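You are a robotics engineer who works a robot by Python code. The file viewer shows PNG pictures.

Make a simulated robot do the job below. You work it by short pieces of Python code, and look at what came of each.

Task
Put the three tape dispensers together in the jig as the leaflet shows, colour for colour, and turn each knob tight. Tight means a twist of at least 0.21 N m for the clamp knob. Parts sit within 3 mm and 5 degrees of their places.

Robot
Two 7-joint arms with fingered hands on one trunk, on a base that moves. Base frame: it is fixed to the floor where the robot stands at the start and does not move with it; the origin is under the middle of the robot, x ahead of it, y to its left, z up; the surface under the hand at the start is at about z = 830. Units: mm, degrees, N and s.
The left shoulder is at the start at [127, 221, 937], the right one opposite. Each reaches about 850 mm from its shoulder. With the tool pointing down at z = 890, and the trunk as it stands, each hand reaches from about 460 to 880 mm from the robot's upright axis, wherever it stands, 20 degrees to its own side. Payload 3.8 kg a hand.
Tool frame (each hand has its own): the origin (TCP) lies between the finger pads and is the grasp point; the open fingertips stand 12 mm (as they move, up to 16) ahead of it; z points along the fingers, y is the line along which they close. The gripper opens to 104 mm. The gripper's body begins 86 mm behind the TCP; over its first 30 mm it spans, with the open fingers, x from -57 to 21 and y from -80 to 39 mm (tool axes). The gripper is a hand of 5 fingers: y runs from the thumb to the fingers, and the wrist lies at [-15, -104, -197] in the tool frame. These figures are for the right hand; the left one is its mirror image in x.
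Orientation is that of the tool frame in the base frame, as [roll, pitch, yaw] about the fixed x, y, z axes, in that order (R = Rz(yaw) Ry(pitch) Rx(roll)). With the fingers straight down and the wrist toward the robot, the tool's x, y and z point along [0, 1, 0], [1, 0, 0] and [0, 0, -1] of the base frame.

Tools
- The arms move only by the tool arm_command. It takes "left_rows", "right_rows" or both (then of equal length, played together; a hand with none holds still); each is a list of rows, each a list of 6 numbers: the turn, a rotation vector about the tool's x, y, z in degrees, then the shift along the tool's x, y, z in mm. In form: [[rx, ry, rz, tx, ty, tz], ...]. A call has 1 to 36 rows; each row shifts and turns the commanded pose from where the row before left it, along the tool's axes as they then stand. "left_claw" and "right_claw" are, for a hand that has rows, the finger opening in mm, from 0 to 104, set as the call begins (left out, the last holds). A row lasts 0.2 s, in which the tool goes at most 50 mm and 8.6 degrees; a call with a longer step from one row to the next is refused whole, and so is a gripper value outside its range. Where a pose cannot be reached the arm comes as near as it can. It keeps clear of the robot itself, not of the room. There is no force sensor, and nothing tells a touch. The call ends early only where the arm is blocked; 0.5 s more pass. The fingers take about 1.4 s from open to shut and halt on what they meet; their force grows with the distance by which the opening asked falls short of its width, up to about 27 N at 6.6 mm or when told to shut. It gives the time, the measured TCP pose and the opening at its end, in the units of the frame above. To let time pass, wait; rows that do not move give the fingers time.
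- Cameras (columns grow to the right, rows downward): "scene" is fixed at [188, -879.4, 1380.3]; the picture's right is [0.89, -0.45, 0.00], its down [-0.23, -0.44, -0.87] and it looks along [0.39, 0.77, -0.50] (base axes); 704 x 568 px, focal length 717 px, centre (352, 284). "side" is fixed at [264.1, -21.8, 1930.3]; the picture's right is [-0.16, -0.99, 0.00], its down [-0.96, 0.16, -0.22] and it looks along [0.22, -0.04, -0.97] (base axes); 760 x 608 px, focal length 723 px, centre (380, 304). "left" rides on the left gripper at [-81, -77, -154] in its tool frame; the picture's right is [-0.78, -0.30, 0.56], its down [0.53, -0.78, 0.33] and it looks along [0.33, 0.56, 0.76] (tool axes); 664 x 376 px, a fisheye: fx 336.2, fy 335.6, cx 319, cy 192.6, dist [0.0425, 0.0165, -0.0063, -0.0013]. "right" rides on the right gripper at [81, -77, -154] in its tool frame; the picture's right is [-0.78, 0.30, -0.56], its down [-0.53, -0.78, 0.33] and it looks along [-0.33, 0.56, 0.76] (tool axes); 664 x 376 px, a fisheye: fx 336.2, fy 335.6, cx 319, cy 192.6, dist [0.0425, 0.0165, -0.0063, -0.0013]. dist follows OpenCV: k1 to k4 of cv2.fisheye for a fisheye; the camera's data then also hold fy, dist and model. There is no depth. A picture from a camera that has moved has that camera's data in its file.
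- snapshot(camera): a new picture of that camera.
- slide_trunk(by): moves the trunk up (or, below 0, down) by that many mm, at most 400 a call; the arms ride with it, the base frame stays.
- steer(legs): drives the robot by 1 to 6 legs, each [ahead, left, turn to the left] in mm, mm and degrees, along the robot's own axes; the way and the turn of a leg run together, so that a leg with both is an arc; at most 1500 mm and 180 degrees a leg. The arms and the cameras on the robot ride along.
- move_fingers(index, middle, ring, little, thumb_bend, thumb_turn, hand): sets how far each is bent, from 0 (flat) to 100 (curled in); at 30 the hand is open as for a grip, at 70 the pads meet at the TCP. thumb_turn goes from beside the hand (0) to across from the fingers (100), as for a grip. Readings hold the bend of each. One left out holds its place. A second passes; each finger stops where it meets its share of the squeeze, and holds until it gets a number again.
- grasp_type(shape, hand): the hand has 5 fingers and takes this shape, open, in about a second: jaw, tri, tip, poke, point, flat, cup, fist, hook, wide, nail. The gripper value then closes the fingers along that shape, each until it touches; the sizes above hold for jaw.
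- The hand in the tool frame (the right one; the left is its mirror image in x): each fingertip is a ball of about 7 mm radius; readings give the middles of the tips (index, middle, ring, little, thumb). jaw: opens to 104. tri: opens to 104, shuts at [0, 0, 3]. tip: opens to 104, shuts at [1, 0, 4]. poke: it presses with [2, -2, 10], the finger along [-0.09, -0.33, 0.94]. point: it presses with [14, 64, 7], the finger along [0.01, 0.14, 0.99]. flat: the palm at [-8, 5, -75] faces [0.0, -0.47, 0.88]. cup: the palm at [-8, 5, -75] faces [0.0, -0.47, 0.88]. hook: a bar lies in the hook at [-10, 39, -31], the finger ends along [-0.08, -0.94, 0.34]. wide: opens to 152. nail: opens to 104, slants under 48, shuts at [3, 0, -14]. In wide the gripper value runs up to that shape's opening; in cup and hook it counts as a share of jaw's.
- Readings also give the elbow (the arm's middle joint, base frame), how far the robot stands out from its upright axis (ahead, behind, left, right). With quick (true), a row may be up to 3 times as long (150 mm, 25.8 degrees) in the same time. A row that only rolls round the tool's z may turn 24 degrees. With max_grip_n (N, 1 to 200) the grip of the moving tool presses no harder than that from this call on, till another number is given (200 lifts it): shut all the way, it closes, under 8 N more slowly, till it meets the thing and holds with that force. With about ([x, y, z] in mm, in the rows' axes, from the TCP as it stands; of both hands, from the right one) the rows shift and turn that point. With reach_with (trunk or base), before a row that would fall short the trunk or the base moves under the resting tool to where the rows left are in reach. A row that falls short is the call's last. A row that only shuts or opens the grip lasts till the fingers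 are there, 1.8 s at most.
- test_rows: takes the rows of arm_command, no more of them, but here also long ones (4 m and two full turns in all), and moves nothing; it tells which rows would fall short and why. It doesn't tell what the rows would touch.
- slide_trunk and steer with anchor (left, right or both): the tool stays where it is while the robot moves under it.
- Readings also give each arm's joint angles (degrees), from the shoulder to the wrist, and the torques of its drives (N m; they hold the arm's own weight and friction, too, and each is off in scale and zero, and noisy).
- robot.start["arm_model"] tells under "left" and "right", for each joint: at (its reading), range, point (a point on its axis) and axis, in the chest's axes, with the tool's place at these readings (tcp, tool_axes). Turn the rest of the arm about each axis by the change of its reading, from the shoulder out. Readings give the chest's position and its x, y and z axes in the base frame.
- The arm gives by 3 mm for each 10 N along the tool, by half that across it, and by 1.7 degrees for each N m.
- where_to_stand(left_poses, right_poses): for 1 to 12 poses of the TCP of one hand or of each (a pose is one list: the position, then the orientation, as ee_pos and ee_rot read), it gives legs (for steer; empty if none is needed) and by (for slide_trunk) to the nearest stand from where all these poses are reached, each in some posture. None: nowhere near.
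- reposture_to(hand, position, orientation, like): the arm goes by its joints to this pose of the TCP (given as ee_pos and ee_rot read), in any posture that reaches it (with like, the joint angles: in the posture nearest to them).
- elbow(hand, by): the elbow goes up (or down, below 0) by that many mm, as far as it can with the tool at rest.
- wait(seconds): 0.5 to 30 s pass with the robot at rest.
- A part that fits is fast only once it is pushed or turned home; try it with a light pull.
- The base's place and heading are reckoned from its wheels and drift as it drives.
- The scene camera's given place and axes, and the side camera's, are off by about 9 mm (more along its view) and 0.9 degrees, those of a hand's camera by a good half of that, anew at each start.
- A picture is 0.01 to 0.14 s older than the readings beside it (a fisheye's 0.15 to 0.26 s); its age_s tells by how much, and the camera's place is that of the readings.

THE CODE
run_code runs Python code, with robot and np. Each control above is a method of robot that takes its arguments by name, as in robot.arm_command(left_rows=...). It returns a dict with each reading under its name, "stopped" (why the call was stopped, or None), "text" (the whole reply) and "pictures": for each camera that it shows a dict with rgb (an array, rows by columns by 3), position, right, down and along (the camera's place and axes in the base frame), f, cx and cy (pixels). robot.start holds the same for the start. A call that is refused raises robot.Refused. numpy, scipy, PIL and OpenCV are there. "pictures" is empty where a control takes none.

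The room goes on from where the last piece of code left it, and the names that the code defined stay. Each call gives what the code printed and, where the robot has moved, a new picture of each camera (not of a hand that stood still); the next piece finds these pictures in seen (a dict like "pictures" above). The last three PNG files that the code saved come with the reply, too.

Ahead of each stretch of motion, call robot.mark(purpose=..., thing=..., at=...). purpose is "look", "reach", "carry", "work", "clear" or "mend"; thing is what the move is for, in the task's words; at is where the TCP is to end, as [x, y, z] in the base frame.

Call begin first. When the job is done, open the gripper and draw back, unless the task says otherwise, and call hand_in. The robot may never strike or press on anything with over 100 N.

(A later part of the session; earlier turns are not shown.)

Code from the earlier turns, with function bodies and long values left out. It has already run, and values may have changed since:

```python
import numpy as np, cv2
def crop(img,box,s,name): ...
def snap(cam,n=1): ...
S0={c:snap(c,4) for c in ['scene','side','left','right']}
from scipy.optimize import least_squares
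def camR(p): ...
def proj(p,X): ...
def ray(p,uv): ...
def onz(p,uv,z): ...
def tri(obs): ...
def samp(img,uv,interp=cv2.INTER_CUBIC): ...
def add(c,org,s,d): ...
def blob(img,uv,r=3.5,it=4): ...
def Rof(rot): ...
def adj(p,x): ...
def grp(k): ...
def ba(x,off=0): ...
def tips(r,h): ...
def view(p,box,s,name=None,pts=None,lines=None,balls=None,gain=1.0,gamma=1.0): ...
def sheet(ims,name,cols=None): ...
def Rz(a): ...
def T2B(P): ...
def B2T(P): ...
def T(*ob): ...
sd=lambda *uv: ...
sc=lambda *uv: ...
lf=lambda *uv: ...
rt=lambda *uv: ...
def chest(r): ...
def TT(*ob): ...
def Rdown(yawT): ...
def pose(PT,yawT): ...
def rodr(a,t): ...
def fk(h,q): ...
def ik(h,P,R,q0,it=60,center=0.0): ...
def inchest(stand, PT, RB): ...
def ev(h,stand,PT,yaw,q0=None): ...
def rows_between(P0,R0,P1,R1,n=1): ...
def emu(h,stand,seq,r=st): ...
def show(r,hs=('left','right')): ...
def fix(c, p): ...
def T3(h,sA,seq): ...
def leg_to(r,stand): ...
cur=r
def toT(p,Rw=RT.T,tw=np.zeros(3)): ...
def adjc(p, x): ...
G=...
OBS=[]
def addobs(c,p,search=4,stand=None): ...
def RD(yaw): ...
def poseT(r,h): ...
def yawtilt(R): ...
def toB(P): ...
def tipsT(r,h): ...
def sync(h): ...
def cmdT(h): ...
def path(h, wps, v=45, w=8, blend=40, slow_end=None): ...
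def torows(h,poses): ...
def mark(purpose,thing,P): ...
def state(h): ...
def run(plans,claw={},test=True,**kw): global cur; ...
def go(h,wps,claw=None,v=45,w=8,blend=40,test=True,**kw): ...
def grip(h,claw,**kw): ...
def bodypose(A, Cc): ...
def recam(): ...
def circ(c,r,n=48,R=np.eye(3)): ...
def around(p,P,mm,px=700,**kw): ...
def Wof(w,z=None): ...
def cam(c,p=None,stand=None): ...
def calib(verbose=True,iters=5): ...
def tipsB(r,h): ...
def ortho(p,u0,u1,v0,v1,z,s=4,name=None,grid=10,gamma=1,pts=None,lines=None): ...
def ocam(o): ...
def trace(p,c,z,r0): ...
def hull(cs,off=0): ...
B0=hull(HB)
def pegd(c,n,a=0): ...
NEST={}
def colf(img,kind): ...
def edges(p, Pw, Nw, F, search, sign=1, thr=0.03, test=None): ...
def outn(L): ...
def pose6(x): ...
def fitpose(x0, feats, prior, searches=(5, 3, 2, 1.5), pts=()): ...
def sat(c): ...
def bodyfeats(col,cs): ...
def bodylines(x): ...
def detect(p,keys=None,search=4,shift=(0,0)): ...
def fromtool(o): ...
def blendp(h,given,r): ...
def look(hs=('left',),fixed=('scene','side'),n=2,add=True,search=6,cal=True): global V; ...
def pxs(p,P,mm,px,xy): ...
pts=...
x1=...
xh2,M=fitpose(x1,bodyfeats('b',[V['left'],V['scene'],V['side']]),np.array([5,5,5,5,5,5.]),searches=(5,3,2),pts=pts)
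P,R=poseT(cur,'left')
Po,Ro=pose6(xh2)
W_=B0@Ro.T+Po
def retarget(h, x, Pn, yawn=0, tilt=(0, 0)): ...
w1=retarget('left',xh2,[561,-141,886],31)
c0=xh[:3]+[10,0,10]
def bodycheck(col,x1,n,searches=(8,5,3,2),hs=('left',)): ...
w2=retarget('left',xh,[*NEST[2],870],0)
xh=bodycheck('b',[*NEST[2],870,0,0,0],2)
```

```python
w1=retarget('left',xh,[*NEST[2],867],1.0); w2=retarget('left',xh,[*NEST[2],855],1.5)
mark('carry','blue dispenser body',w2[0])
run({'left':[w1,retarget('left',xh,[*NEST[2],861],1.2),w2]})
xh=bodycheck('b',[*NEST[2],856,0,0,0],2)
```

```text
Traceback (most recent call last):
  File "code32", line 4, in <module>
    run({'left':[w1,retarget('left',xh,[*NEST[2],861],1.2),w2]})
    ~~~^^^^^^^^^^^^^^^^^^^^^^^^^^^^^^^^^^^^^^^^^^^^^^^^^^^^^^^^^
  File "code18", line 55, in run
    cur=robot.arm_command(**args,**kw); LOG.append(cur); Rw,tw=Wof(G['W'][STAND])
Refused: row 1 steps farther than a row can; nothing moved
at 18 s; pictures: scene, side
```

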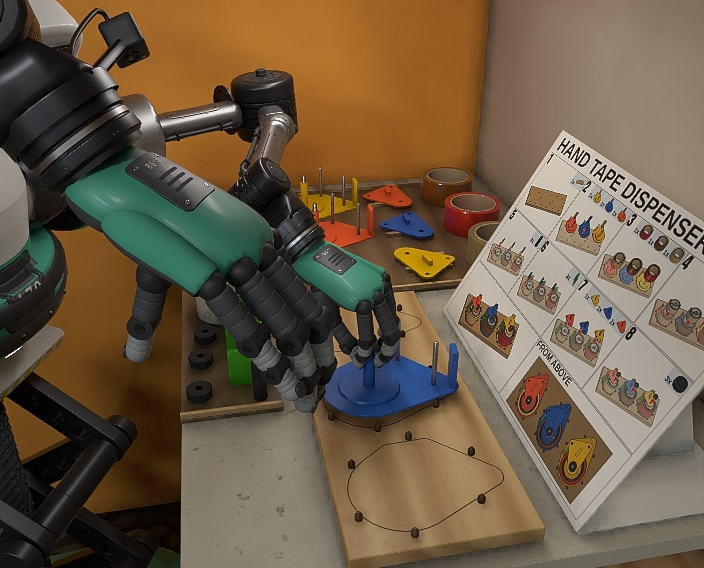

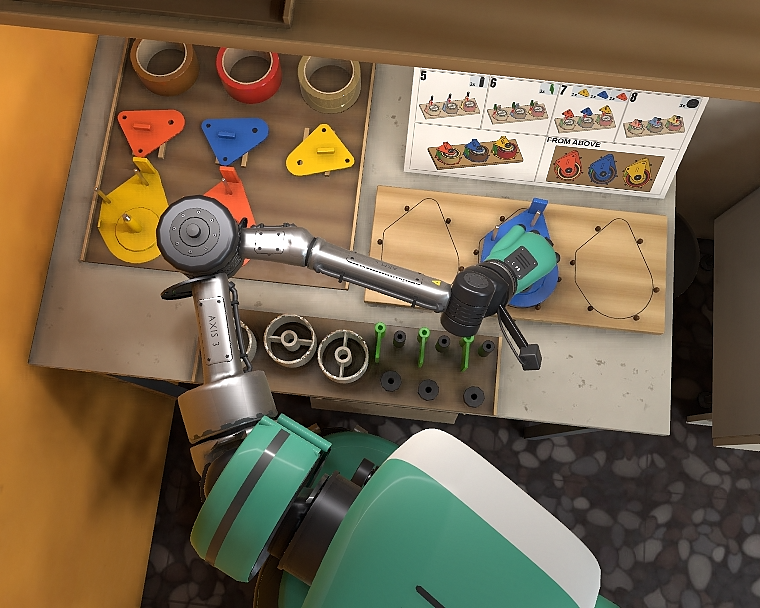

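```python
go('left',[w1,w2],v=7,w=6,blend=1)
xh=bodycheck('b',[*NEST[2],856,0,0,0],2)
```

```text
5 rows left P [ 558.8 -143.1  897.1] yaw/tilt [-37.09  12.48  -0.54] meas-cmd [-1.36  1.32  0.62] [ 0.12 -0.18 -0.2 ] gap 0.8 elb [ 503.  261. 1084.] q [109.  43. -94. 125.  45. -78.  74.] t 19.4
obs left 9 median px err [-0.67  2.89]
rms 0.7 E [-0.95  5.67  4.44 -0.55  0.11 -0.3 ] [-0.08 -1.82 -0.49  0.44  0.36 -0.16] z 4.19 W [ 2.45  0.18 -0.19] sd 1.2587961433716266 [0.98 1.19 0.12] last n [ 0.27 -0.89 -0.73  0.17 -0.04 -0.13]
fit [ 566.11 -141.09  857.77   -0.67    1.03   -0.33] sd [0.08 0.07 0.1  0.13 0.11 0.17] n [132, 149, 133] med 0.6
off nest [1.15 0.73] [[-5.7, -3.2, 1.3], [11.9, 13.8, 5.5], [27.1, 2.4, 0.9], [41.8, 4.0, -11.6], [1.0, -6.3, 2.3]]
at 19 s; pictures: scene, left, side, a.png
```

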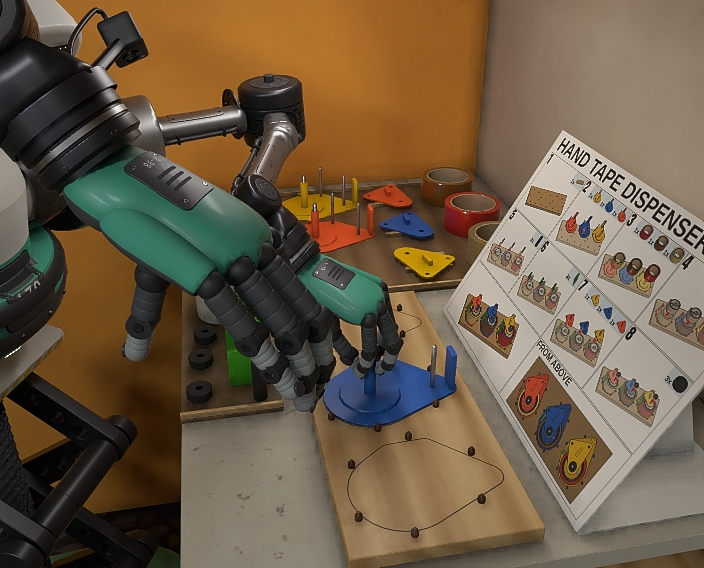

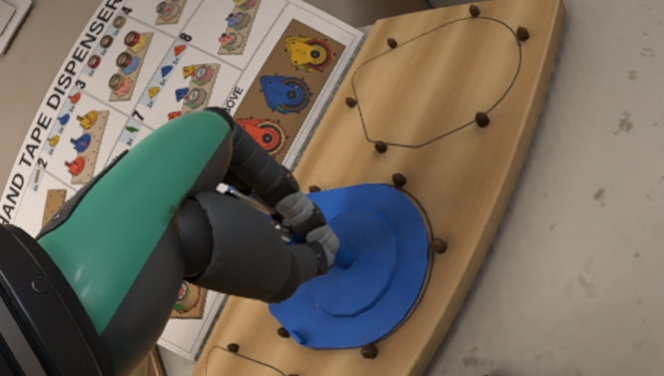

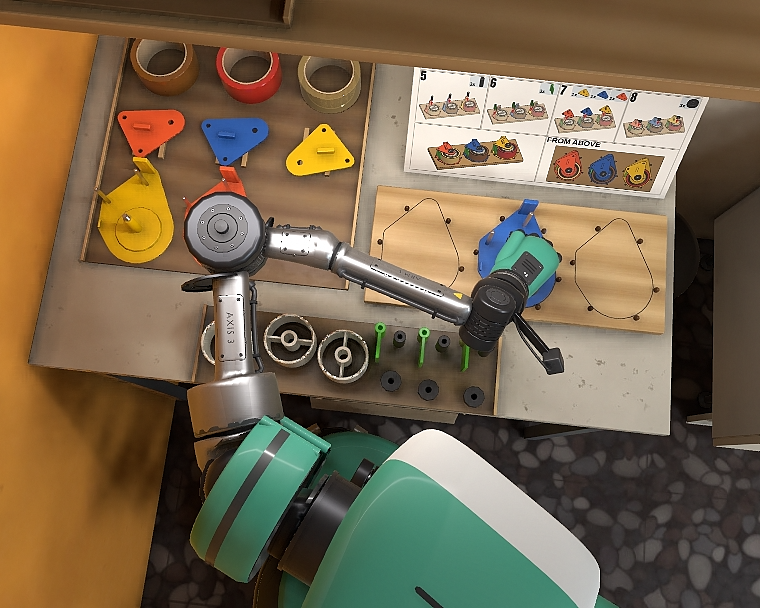

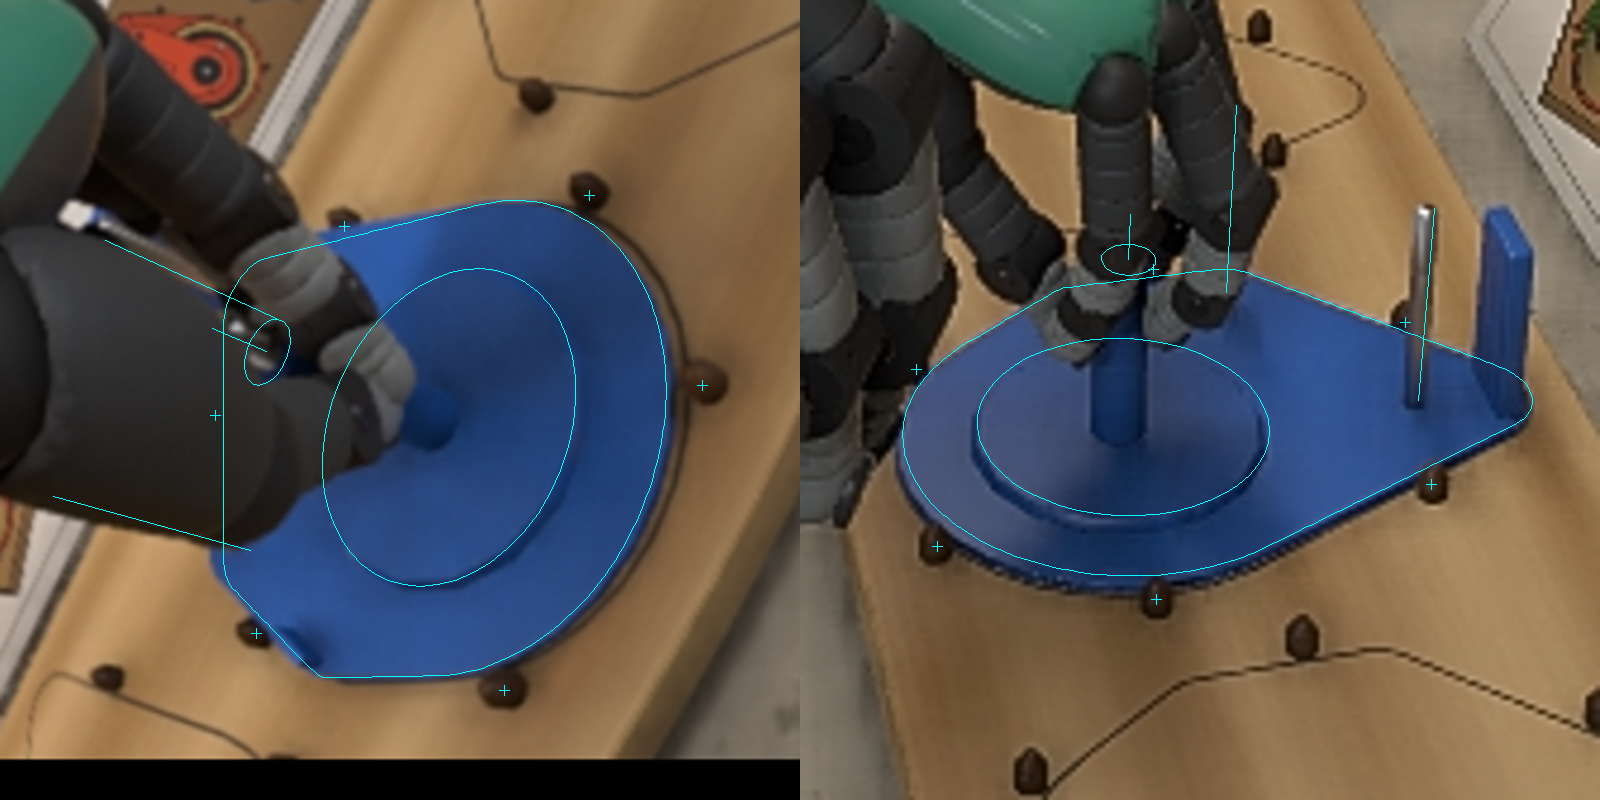

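```python
SN=np.array([.9]*3+[.25]*3)
Pc,Rc=cmdT('left')
mark('clear','blue dispenser body',Pc+[0,0,60])
run({'left':[(Pc+[0,0,-1.5],Rc)]*3},{'left':40})
Pr=bodypose(G['X']['trA'],G['X']['trC'])[0]
xr0,_=fitpose([*Pr,842,0,0,0],bodyfeats('r',[cam('side',S0['side']),ocam(OBS[2]),cam('scene',S0['scene'])]),np.array([5,5,5,3,3,5.]))
yaw=-15; ofs=Rz(yaw)[:2,:2]@np.array([0.8,2.8]); Pg=np.array([*(xr0[:2]-ofs),882])
mark('reach','red dispenser body',Pg)
go('left',[(Pc+[0,0,70],Rc),([590,150,965],-22),(Pg+[0,0,80],yaw),(Pg+[0,0,45],yaw)],blend=[25,60,25])
look()
xb,M=fitpose([*NEST[2],856,0,0,0],bodyfeats('b',[V['scene'],V['side']]),np.array([5,5,5,5,5,5.])); print(xb[:2]-NEST[2])
xr,M=fitpose(xr0,bodyfeats('r',[V['left']]),np.array([5,5,.1,.1,.1,.2])); print('hand view minus fixed',xr-xr0)
sheet([around(V['left'],xr[:3]+[0,0,50],80,800,lines=bodylines(xr0),balls=tipsT(cur,'left')),around(V['scene'],xb[:3]+[20,0,10],100,800,lines=bodylines(xb))],'a.png')
```

```text
3 rows left P [ 559.5 -144.6  894.1] yaw/tilt [-37.11  12.41  -0.49] meas-cmd [-0.6   0.08 -0.48] [ 0.18 -0.1  -0.19] gap 21.5 elb [ 503.  257. 1083.] q [109.  43. -95. 125.  45. -78.  74.] t 20.4
fit [572.94 324.13 841.83   0.99  -0.17  -1.28] sd [0.15 0.15 0.17 0.14 0.14 0.22] n [200, 205, 161] med 0.8
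14 rows left P [570.8 320.6 926.3] yaw/tilt [-15.13  -0.32  -0.02] meas-cmd [-0.66 -1.   -0.71] [-0.02  0.32 -0.13] gap 40.4 elb [ 180.  480. 1018.] q [120. 129. -87. 131.  86. -72.  11.] t 24.5
obs left 5 median px err [ 0.48 -0.24]
rms 0.67 E [-0.82  5.7   4.09 -0.49  0.16 -0.25] [-0.04 -1.45 -0.6   0.36  0.32 -0.12] z 3.9 W [ 2.95 -0.32 -0.1 ] sd 1.4653470392637749 [1.22 1.34 0.13] last n [-0.67  0.22 -0.55 -0.    0.    0.  ]
fit [ 565.65 -141.14  857.09   -0.52    0.14   -0.16] sd [0.09 0.1  0.1  0.1  0.12 0.19] n [172, 206] med 0.34
[0.69 0.68]
fit [572.16 322.99 844.37   0.96   1.26  -0.58] sd [0.11 0.08 0.34 0.11 0.26 0.15] n [173] med 0.4
hand view minus fixed [-0.77 -1.15  2.55 -0.03  1.42  0.7 ]
at 24 s; pictures: scene, left, side, a.png
```

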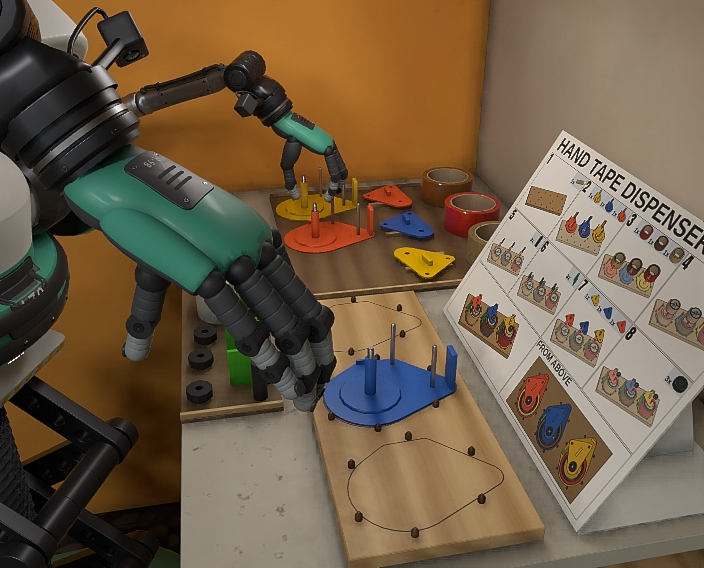

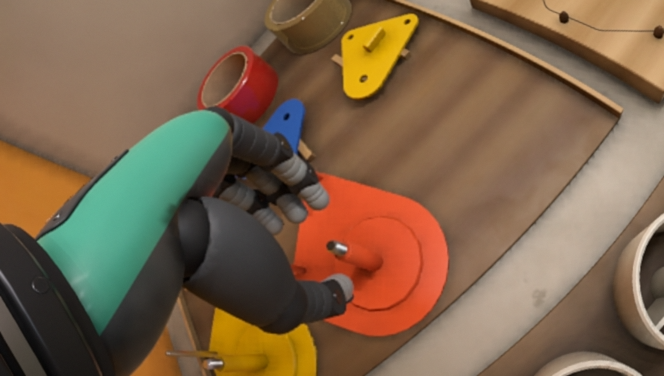

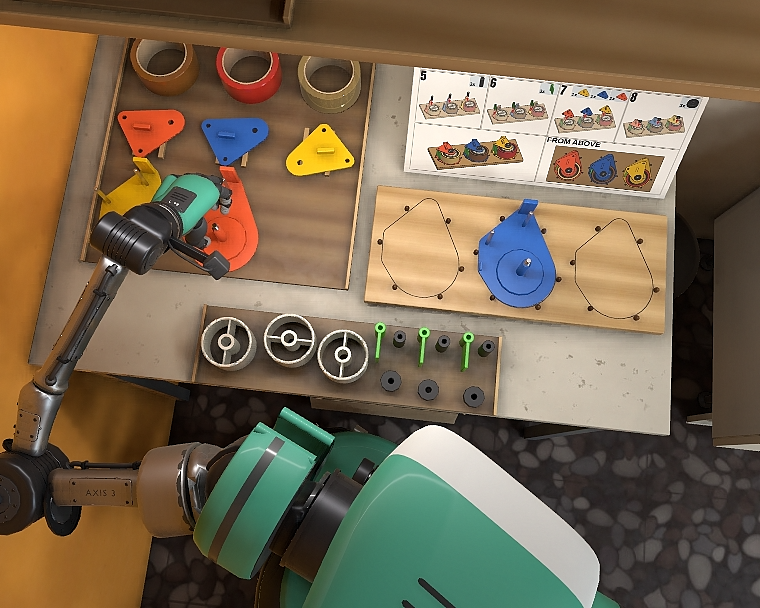

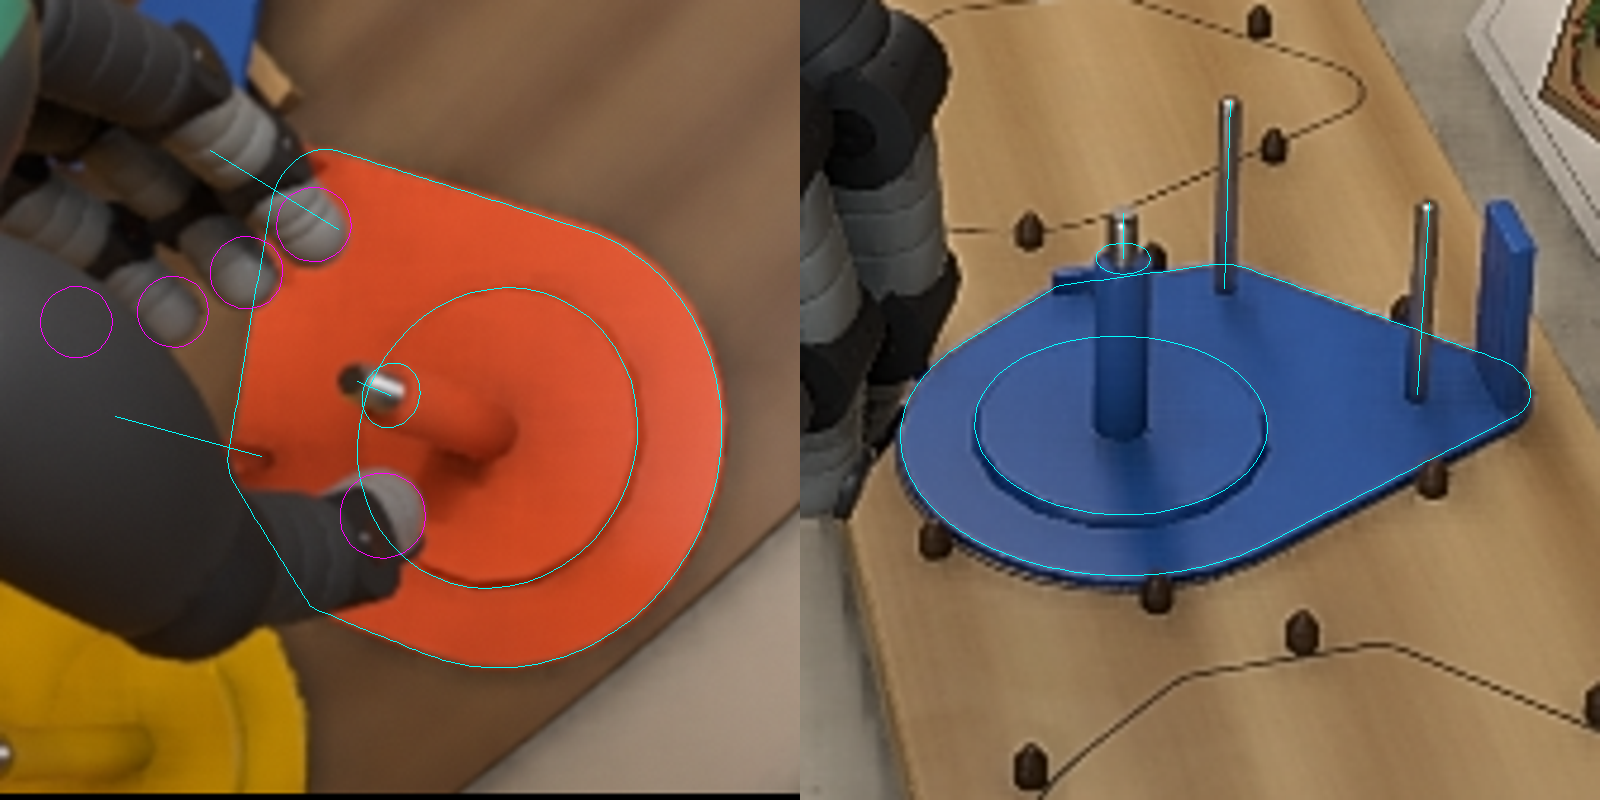

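```python
Pr=bodypose(G['X']['trA'],G['X']['trC'])[0]; print(Pr,xr[:2])
Pr=(Pr+xr[:2])/2
Pg=np.array([*(Pr-ofs),882])+[.5,.6,0]
mark('reach','red dispenser body',Pg)
go('left',[(Pg,yaw)],v=22)
grip('left',6)
look(cal=False,add=False)
xr,M=fitpose(xr0,bodyfeats('r',[V['scene'],V['side']]),np.array([5,5,1,2,2,2]))
P,R=poseT(cur,'left'); print('spindle in tool',R.T@(pose6(xr)[0]+pose6(xr)[1]@[0,0,38]-P))
sheet([around(V['left'],P,35,800,gamma=.8,balls=tipsT(cur,'left')),around(V['scene'],P,60,800,gamma=.8,lines=bodylines(xr))],'a.png')
```

```text
[572.52 322.96] [572.16 322.99]
4 rows left P [570.9 321.5 882.3] yaw/tilt [-15.03  -0.29   0.08] meas-cmd [-0.4   0.45  0.3 ] [ 0.08  0.29 -0.03] gap 40.4 elb [ 166.  475. 1013.] q [118. 131. -94. 132.  81. -65.  11.] t 25.7
1 rows left P [571.2 321.4 882.4] yaw/tilt [-15.03  -0.19   0.05] meas-cmd [-0.16  0.31  0.4 ] [ 0.05  0.19 -0.03] gap 8.8 elb [ 166.  475. 1013.] q [118. 131. -94. 132.  81. -65.  11.] t 27.2
tips [[-5.7, 7.6, 3.5], [11.8, 12.4, 4.2], [28.1, 6.9, 0.2], [42.5, 7.5, -12.5], [-0.2, -6.7, 1.1]] bend [71.0, 66.0, 70.0, 70.0, 67.0, 100.0]
fit [574.36 323.3  842.77  -0.66   0.33   0.71] sd [0.18 0.17 0.16 0.18 0.16 0.34] n [195, 90] med 0.44
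spindle in tool [3.15 2.66 1.63]
at 27 s; pictures: scene, left, side, a.png
```

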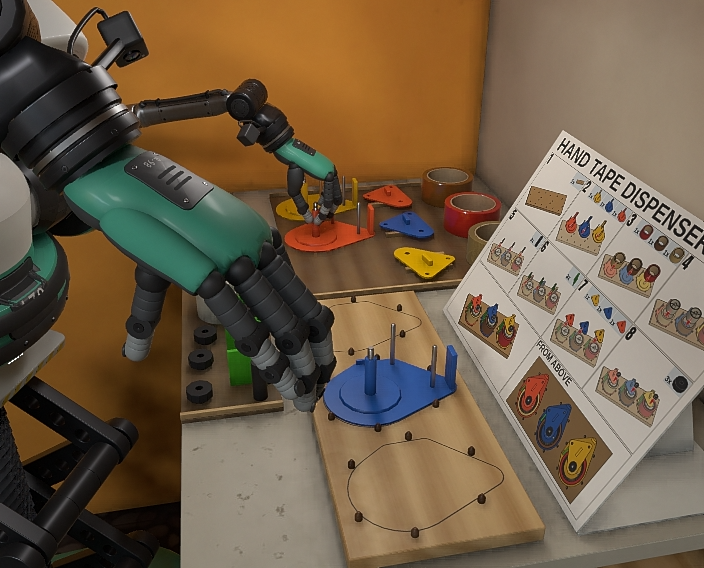

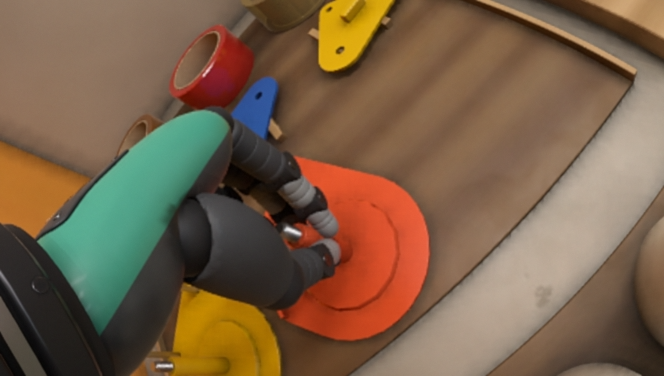

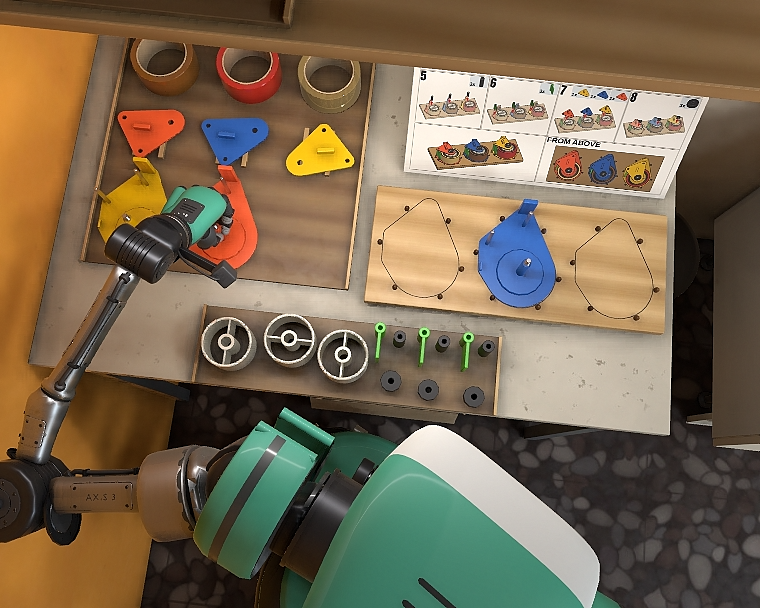

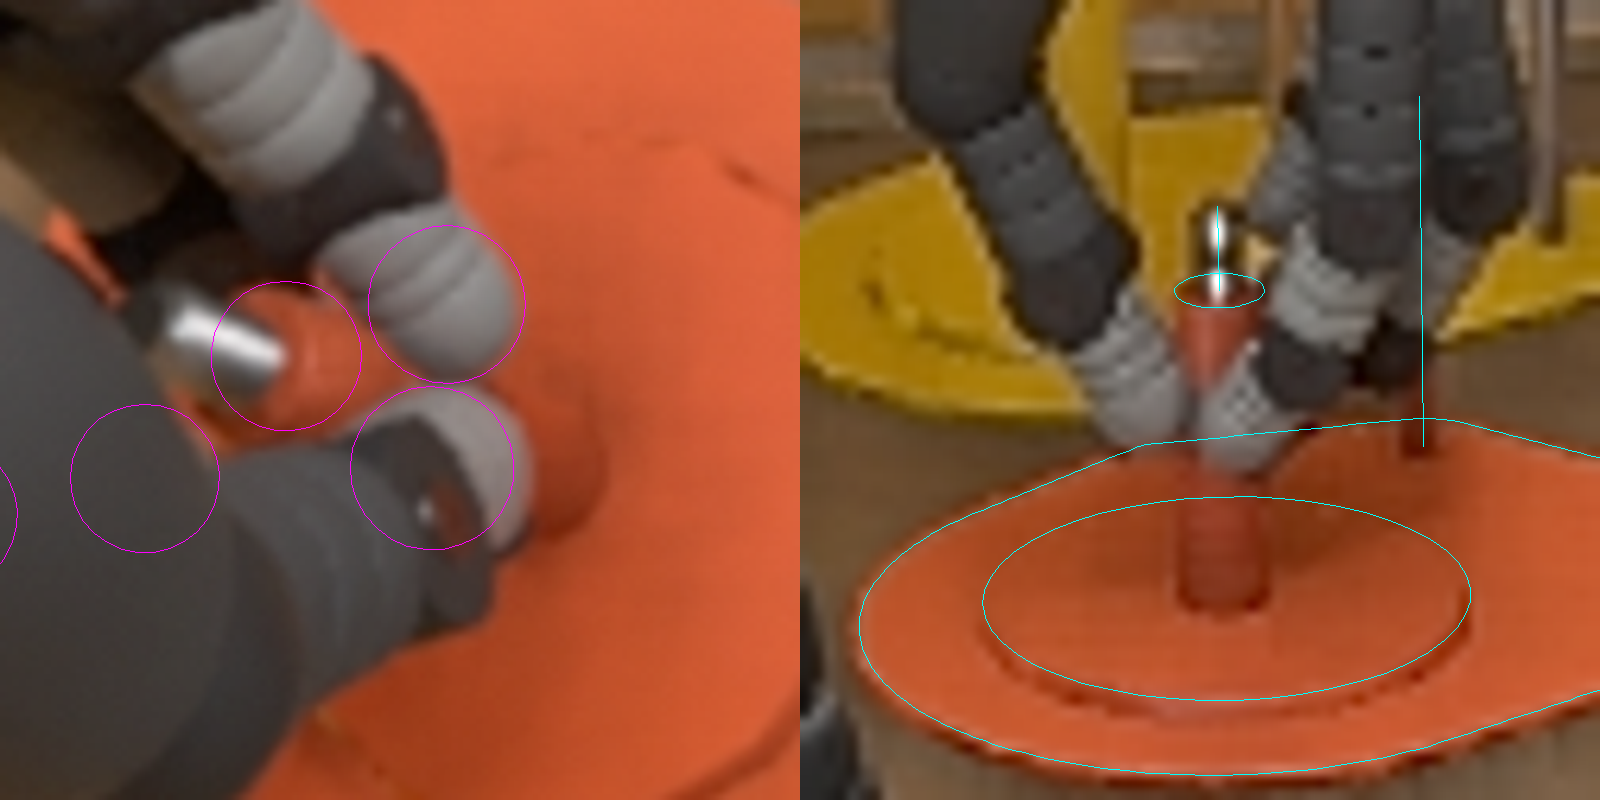

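```python
Pc=cmdT('left')[0]; dlt=np.array([*(NEST[1]-xr[:2]+[.5,0]),0])
mark('carry','red dispenser body',Pc+dlt+[0,0,14])
go('left',[(Pc+[0,0,62],yaw),(Pc+dlt/2+[15,0,68],yaw),(Pc+dlt+[0,0,62],yaw),(Pc+dlt+[0,0,38],yaw)],blend=[30,60,20],v=42)
xh=bodycheck('r',[*NEST[1],880,0,0,0],1)
```

```text
11 rows left P [562.1   6.1 920.1] yaw/tilt [-15.13  -0.03  -0.1 ] meas-cmd [-0.43  0.42  0.1 ] [-0.1   0.03 -0.13] gap 7.2 elb [ 437.  377. 1085.] q [112.  69. -88. 137.  63. -86.  77.] t 29.9
obs left 11 median px err [-0.1   0.49]
rms 0.72 E [-0.67  5.52  3.55 -0.53  0.14 -0.22] [ 0.01 -1.25 -0.85  0.36  0.31 -0.11] z 3.42 W [ 3.54 -0.6  -0.08] sd 1.431058253233438 [1.16 1.33 0.13] last n [ 0.59 -0.81  0.23 -0.16 -0.11  0.05]
fit [560.67   8.51 881.41  -2.06   3.82  -5.32] sd [0.08 0.07 0.17 0.17 0.17 0.14] n [146, 116, 84] med 0.76
off nest [-4.36  0.59] [[-5.5, 6.6, 3.2], [11.8, 12.4, 4.2], [26.9, 5.2, 1.0], [41.8, 6.8, -12.5], [-0.7, -8.4, 2.4]]
at 30 s; pictures: scene, left, side, a.png
```

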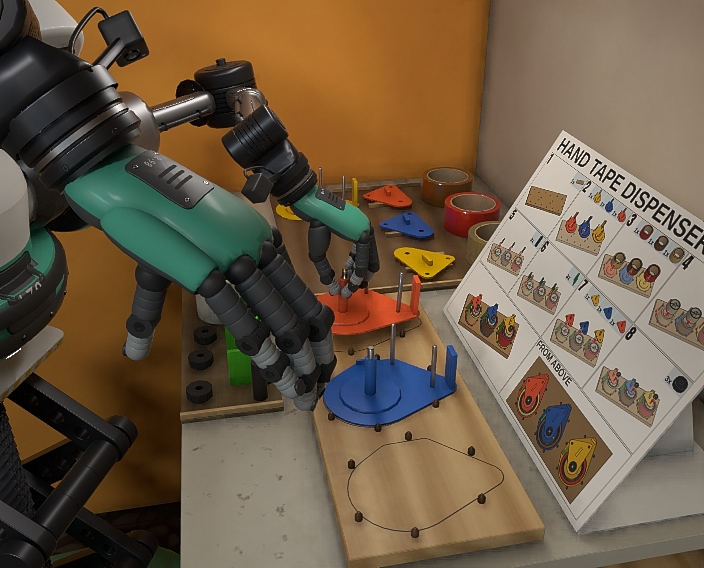

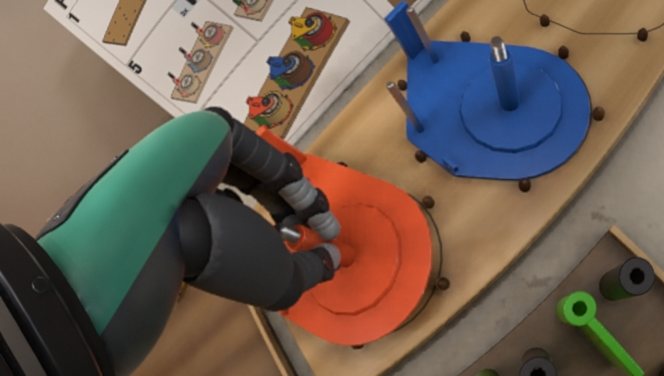

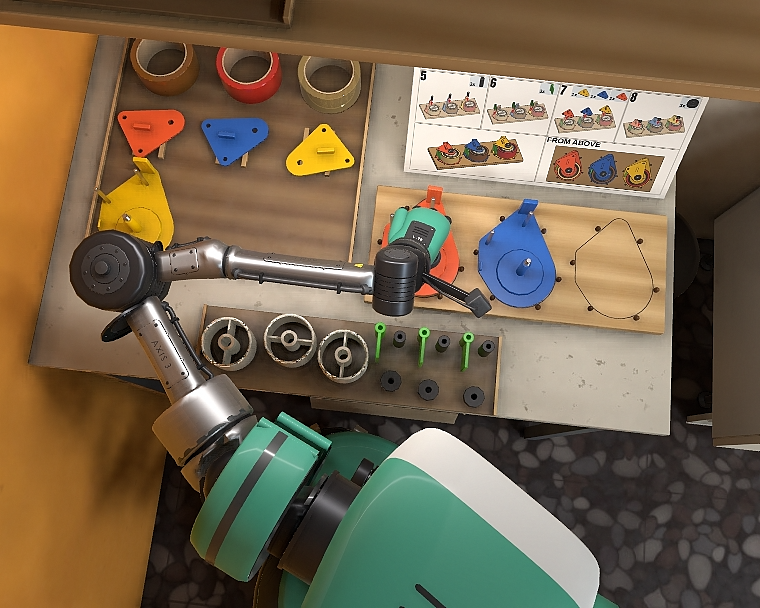

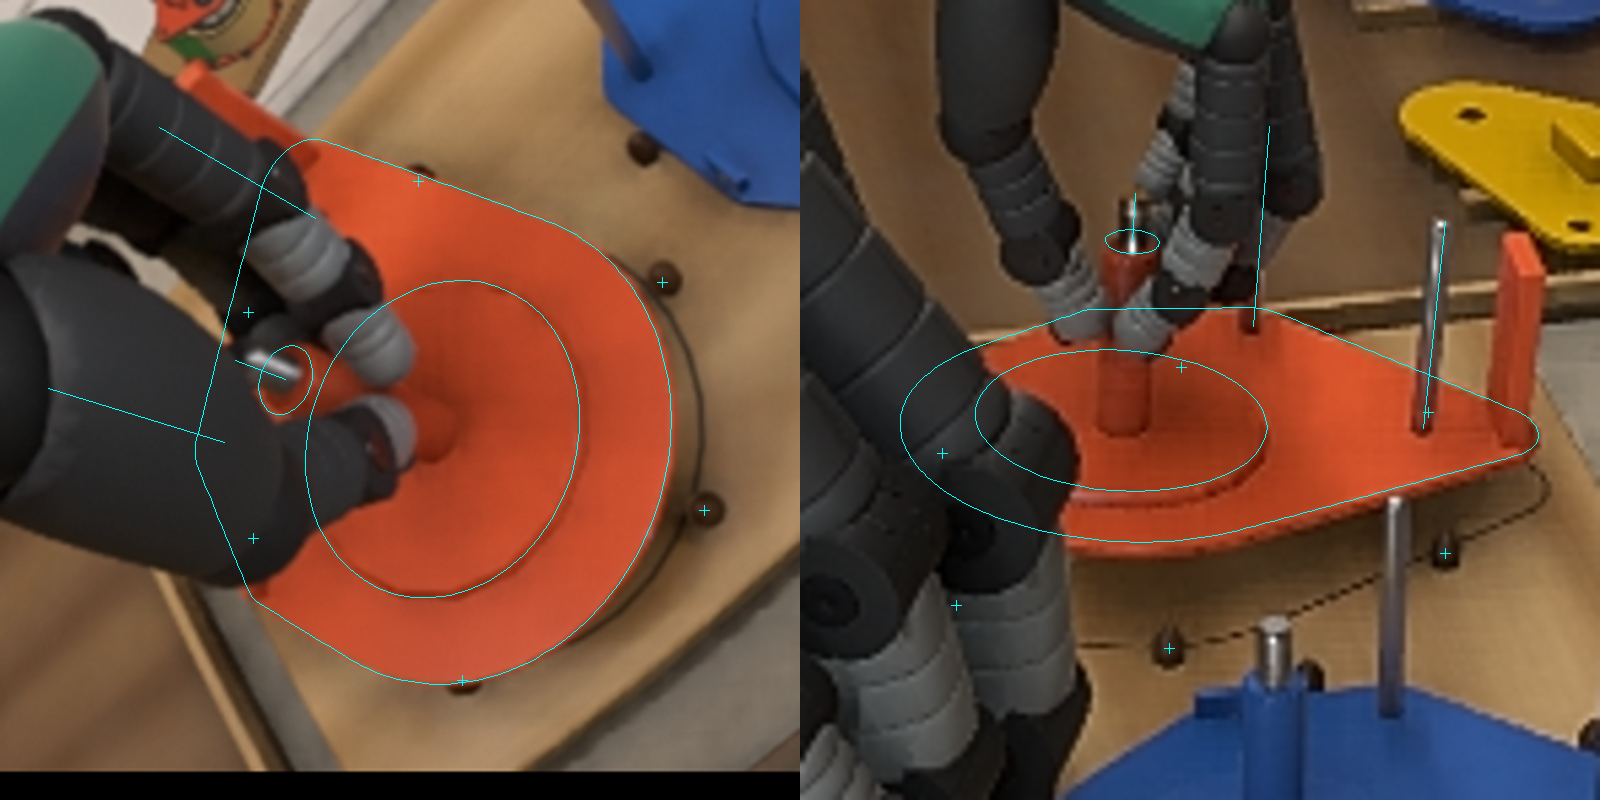

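```python
w1=retarget('left',xh,[*NEST[1],872],0); w2=retarget('left',xh,[*NEST[1],856.5],0)
mark('carry','red dispenser body',w2[0])
go('left',[w1,w2],v=[10,7],w=5,blend=3)
xh=bodycheck('r',[*NEST[1],857,0,0,0],1)
```

```text
5 rows left P [565.5   4.4 893.1] yaw/tilt [-9.78  4.08  1.94] meas-cmd [ 0.34  0.54 -1.46] [-0.11 -0.26 -0.05] gap 6.3 elb [ 457.  357. 1084.] q [111.  65. -94. 138.  54. -90.  86.] t 32.1
obs left 11 median px err [ 1.17 -1.83]
rms 0.73 E [-0.71  5.48  3.95 -0.55  0.14 -0.21] [-0.01 -1.43 -0.57  0.36  0.31 -0.11] z 3.81 W [ 3.15 -0.52 -0.08] sd 1.391346894996152 [1.1  1.32 0.13] last n [-0.66  0.28 -0.04 -0.17 -0.01  0.09]
fit [564.57   8.68 857.47   0.04   0.42  -1.59] sd [0.09 0.08 0.19 0.16 0.17 0.12] n [149, 98, 116] med 0.86
off nest [-0.46  0.76] [[-5.8, 7.9, 3.2], [11.8, 12.4, 4.2], [26.9, 5.2, 1.0], [41.8, 6.8, -12.5], [0.1, -10.7, 2.4]]
at 32 s; pictures: scene, left, side, a.png
```

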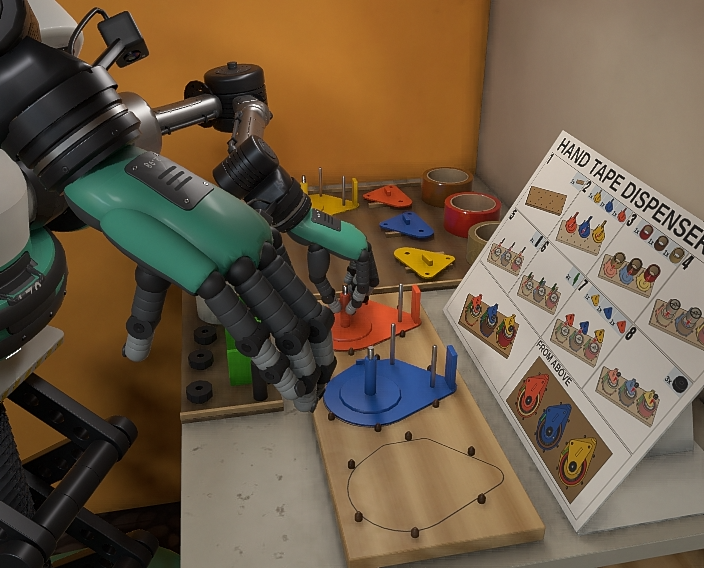

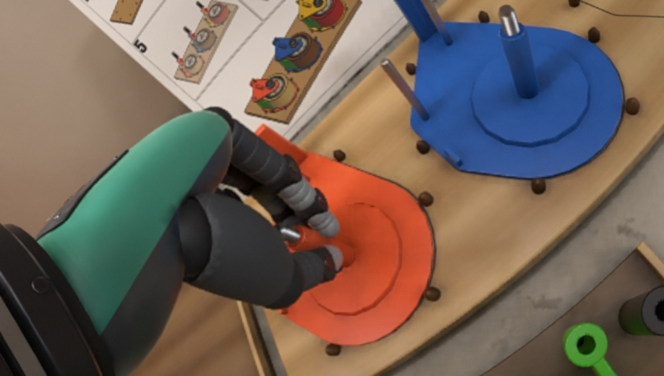

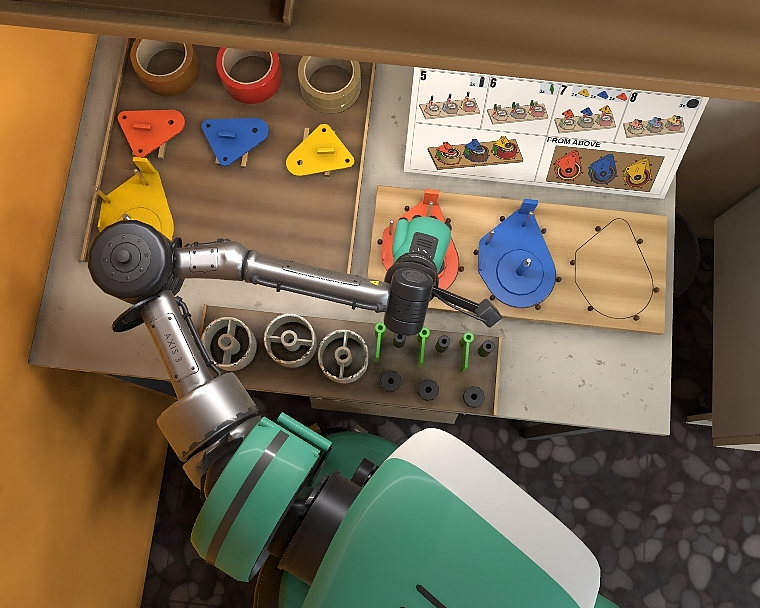

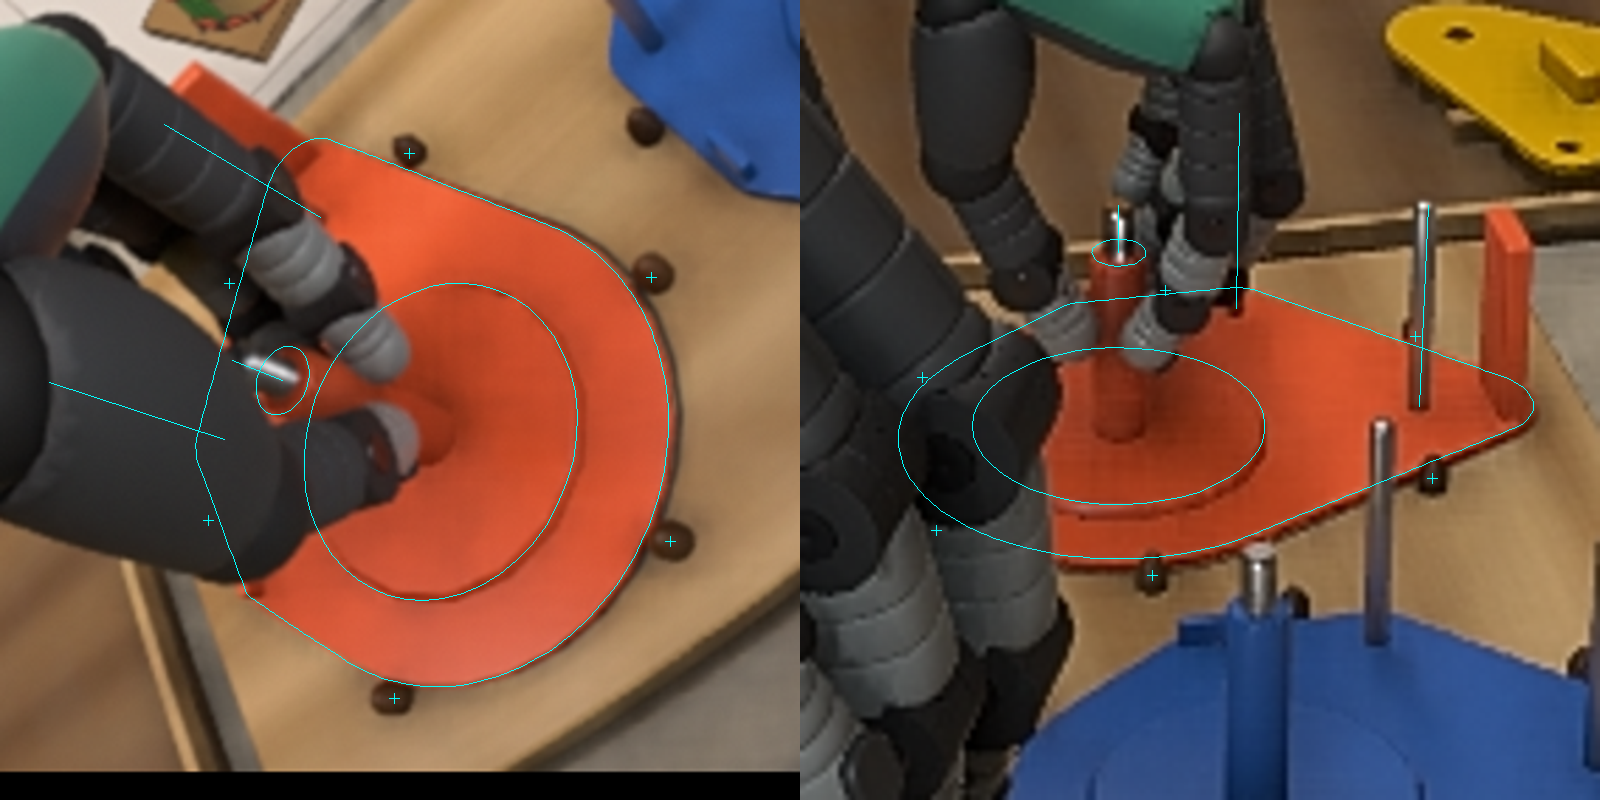

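```python
Pc,Rc=cmdT('left')
mark('clear','red dispenser body',Pc+[0,0,60])
run({'left':[(Pc,Rc)]*2},{'left':40})
Py=bodypose(G['X']['tyA'],G['X']['tyC'])[0]
xy0,_=fitpose([*Py,842,0,0,0],bodyfeats('y',[cam('side',S0['side']),cam('scene',S0['scene'])]),np.array([5,5,1,1,1,5.])); print(Py)
yaw=-12; ofs=Rz(yaw)[:2,:2]@np.array([1.5,3.3]); Pg=np.array([*(Py-ofs),882])
mark('reach','yellow dispenser body',Pg)
go('left',[(Pc+[0,0,65],Rc),([590,200,960],-15),(Pg+[0,0,75],yaw),(Pg+[0,0,45],yaw)],blend=[25,60,20])
look()
xr1,M=fitpose([*NEST[1],857,0,0,0],bodyfeats('r',[V['scene'],V['side']]),np.array([5,5,5,5,5,5.])); print(xr1[:2]-NEST[1])
xy,M=fitpose(xy0,bodyfeats('y',[V['left']]),np.array([5,5,.01,.01,.01,.2])); print('hand view minus fixed',xy-xy0)
sheet([around(V['left'],xy[:3]+[0,0,50],80,800,lines=bodylines(xy0),balls=tipsT(cur,'left')),around(V['scene'],xr1[:3]+[20,0,10],100,800,lines=bodylines(xr1))],'a.png')
```

```text
2 rows left P [565.    4.7 893.2] yaw/tilt [-9.78  4.08  1.94] meas-cmd [ 0.18  0.7  -1.76] [-0.11 -0.26 -0.05] gap 39.0 elb [ 457.  357. 1084.] q [111.  65. -94. 138.  54. -90.  86.] t 33.9
fit [574.88 458.57 841.34  -3.12   1.48   0.94] sd [0.14 0.18 0.21 0.19 0.19 0.31] n [180, 166] med 0.63
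[573.01 456.76]
13 rows left P [571.3 452.8 927.1] yaw/tilt [-12.21  -0.02  -0.1 ] meas-cmd [ 0.49 -1.05  0.11] [-0.1   0.02 -0.21] gap 39.0 elb [ 163.  469. 1001.] q [124. 133. -87. 112.  90. -75. -10.] t 37.6
obs left 4 median px err [-0.09 -0.98]
rms 0.73 E [-0.73  5.47  3.96 -0.54  0.14 -0.21] [-0.07 -1.46 -0.6   0.35  0.31 -0.11] z 3.67 W [ 3.17 -0.6  -0.06] sd 1.368067243065964 [1.08 1.21 0.11] last n [ 0.13  0.24  0.26 -0.08  0.03 -0.09]
fit [566.16   7.81 857.5   -0.36   0.58  -0.29] sd [0.22 0.18 0.23 0.14 0.25 0.25] n [115, 132] med 0.54
[ 1.14 -0.11]
fit [571.98 457.27 841.34  -3.12   1.48  -0.58] sd [0.07 0.09 0.01 0.01 0.01 0.17] n [145] med 0.58
hand view minus fixed [-2.9  -1.3   0.    0.    0.   -1.52]
at 38 s; pictures: scene, left, side, a.png
```

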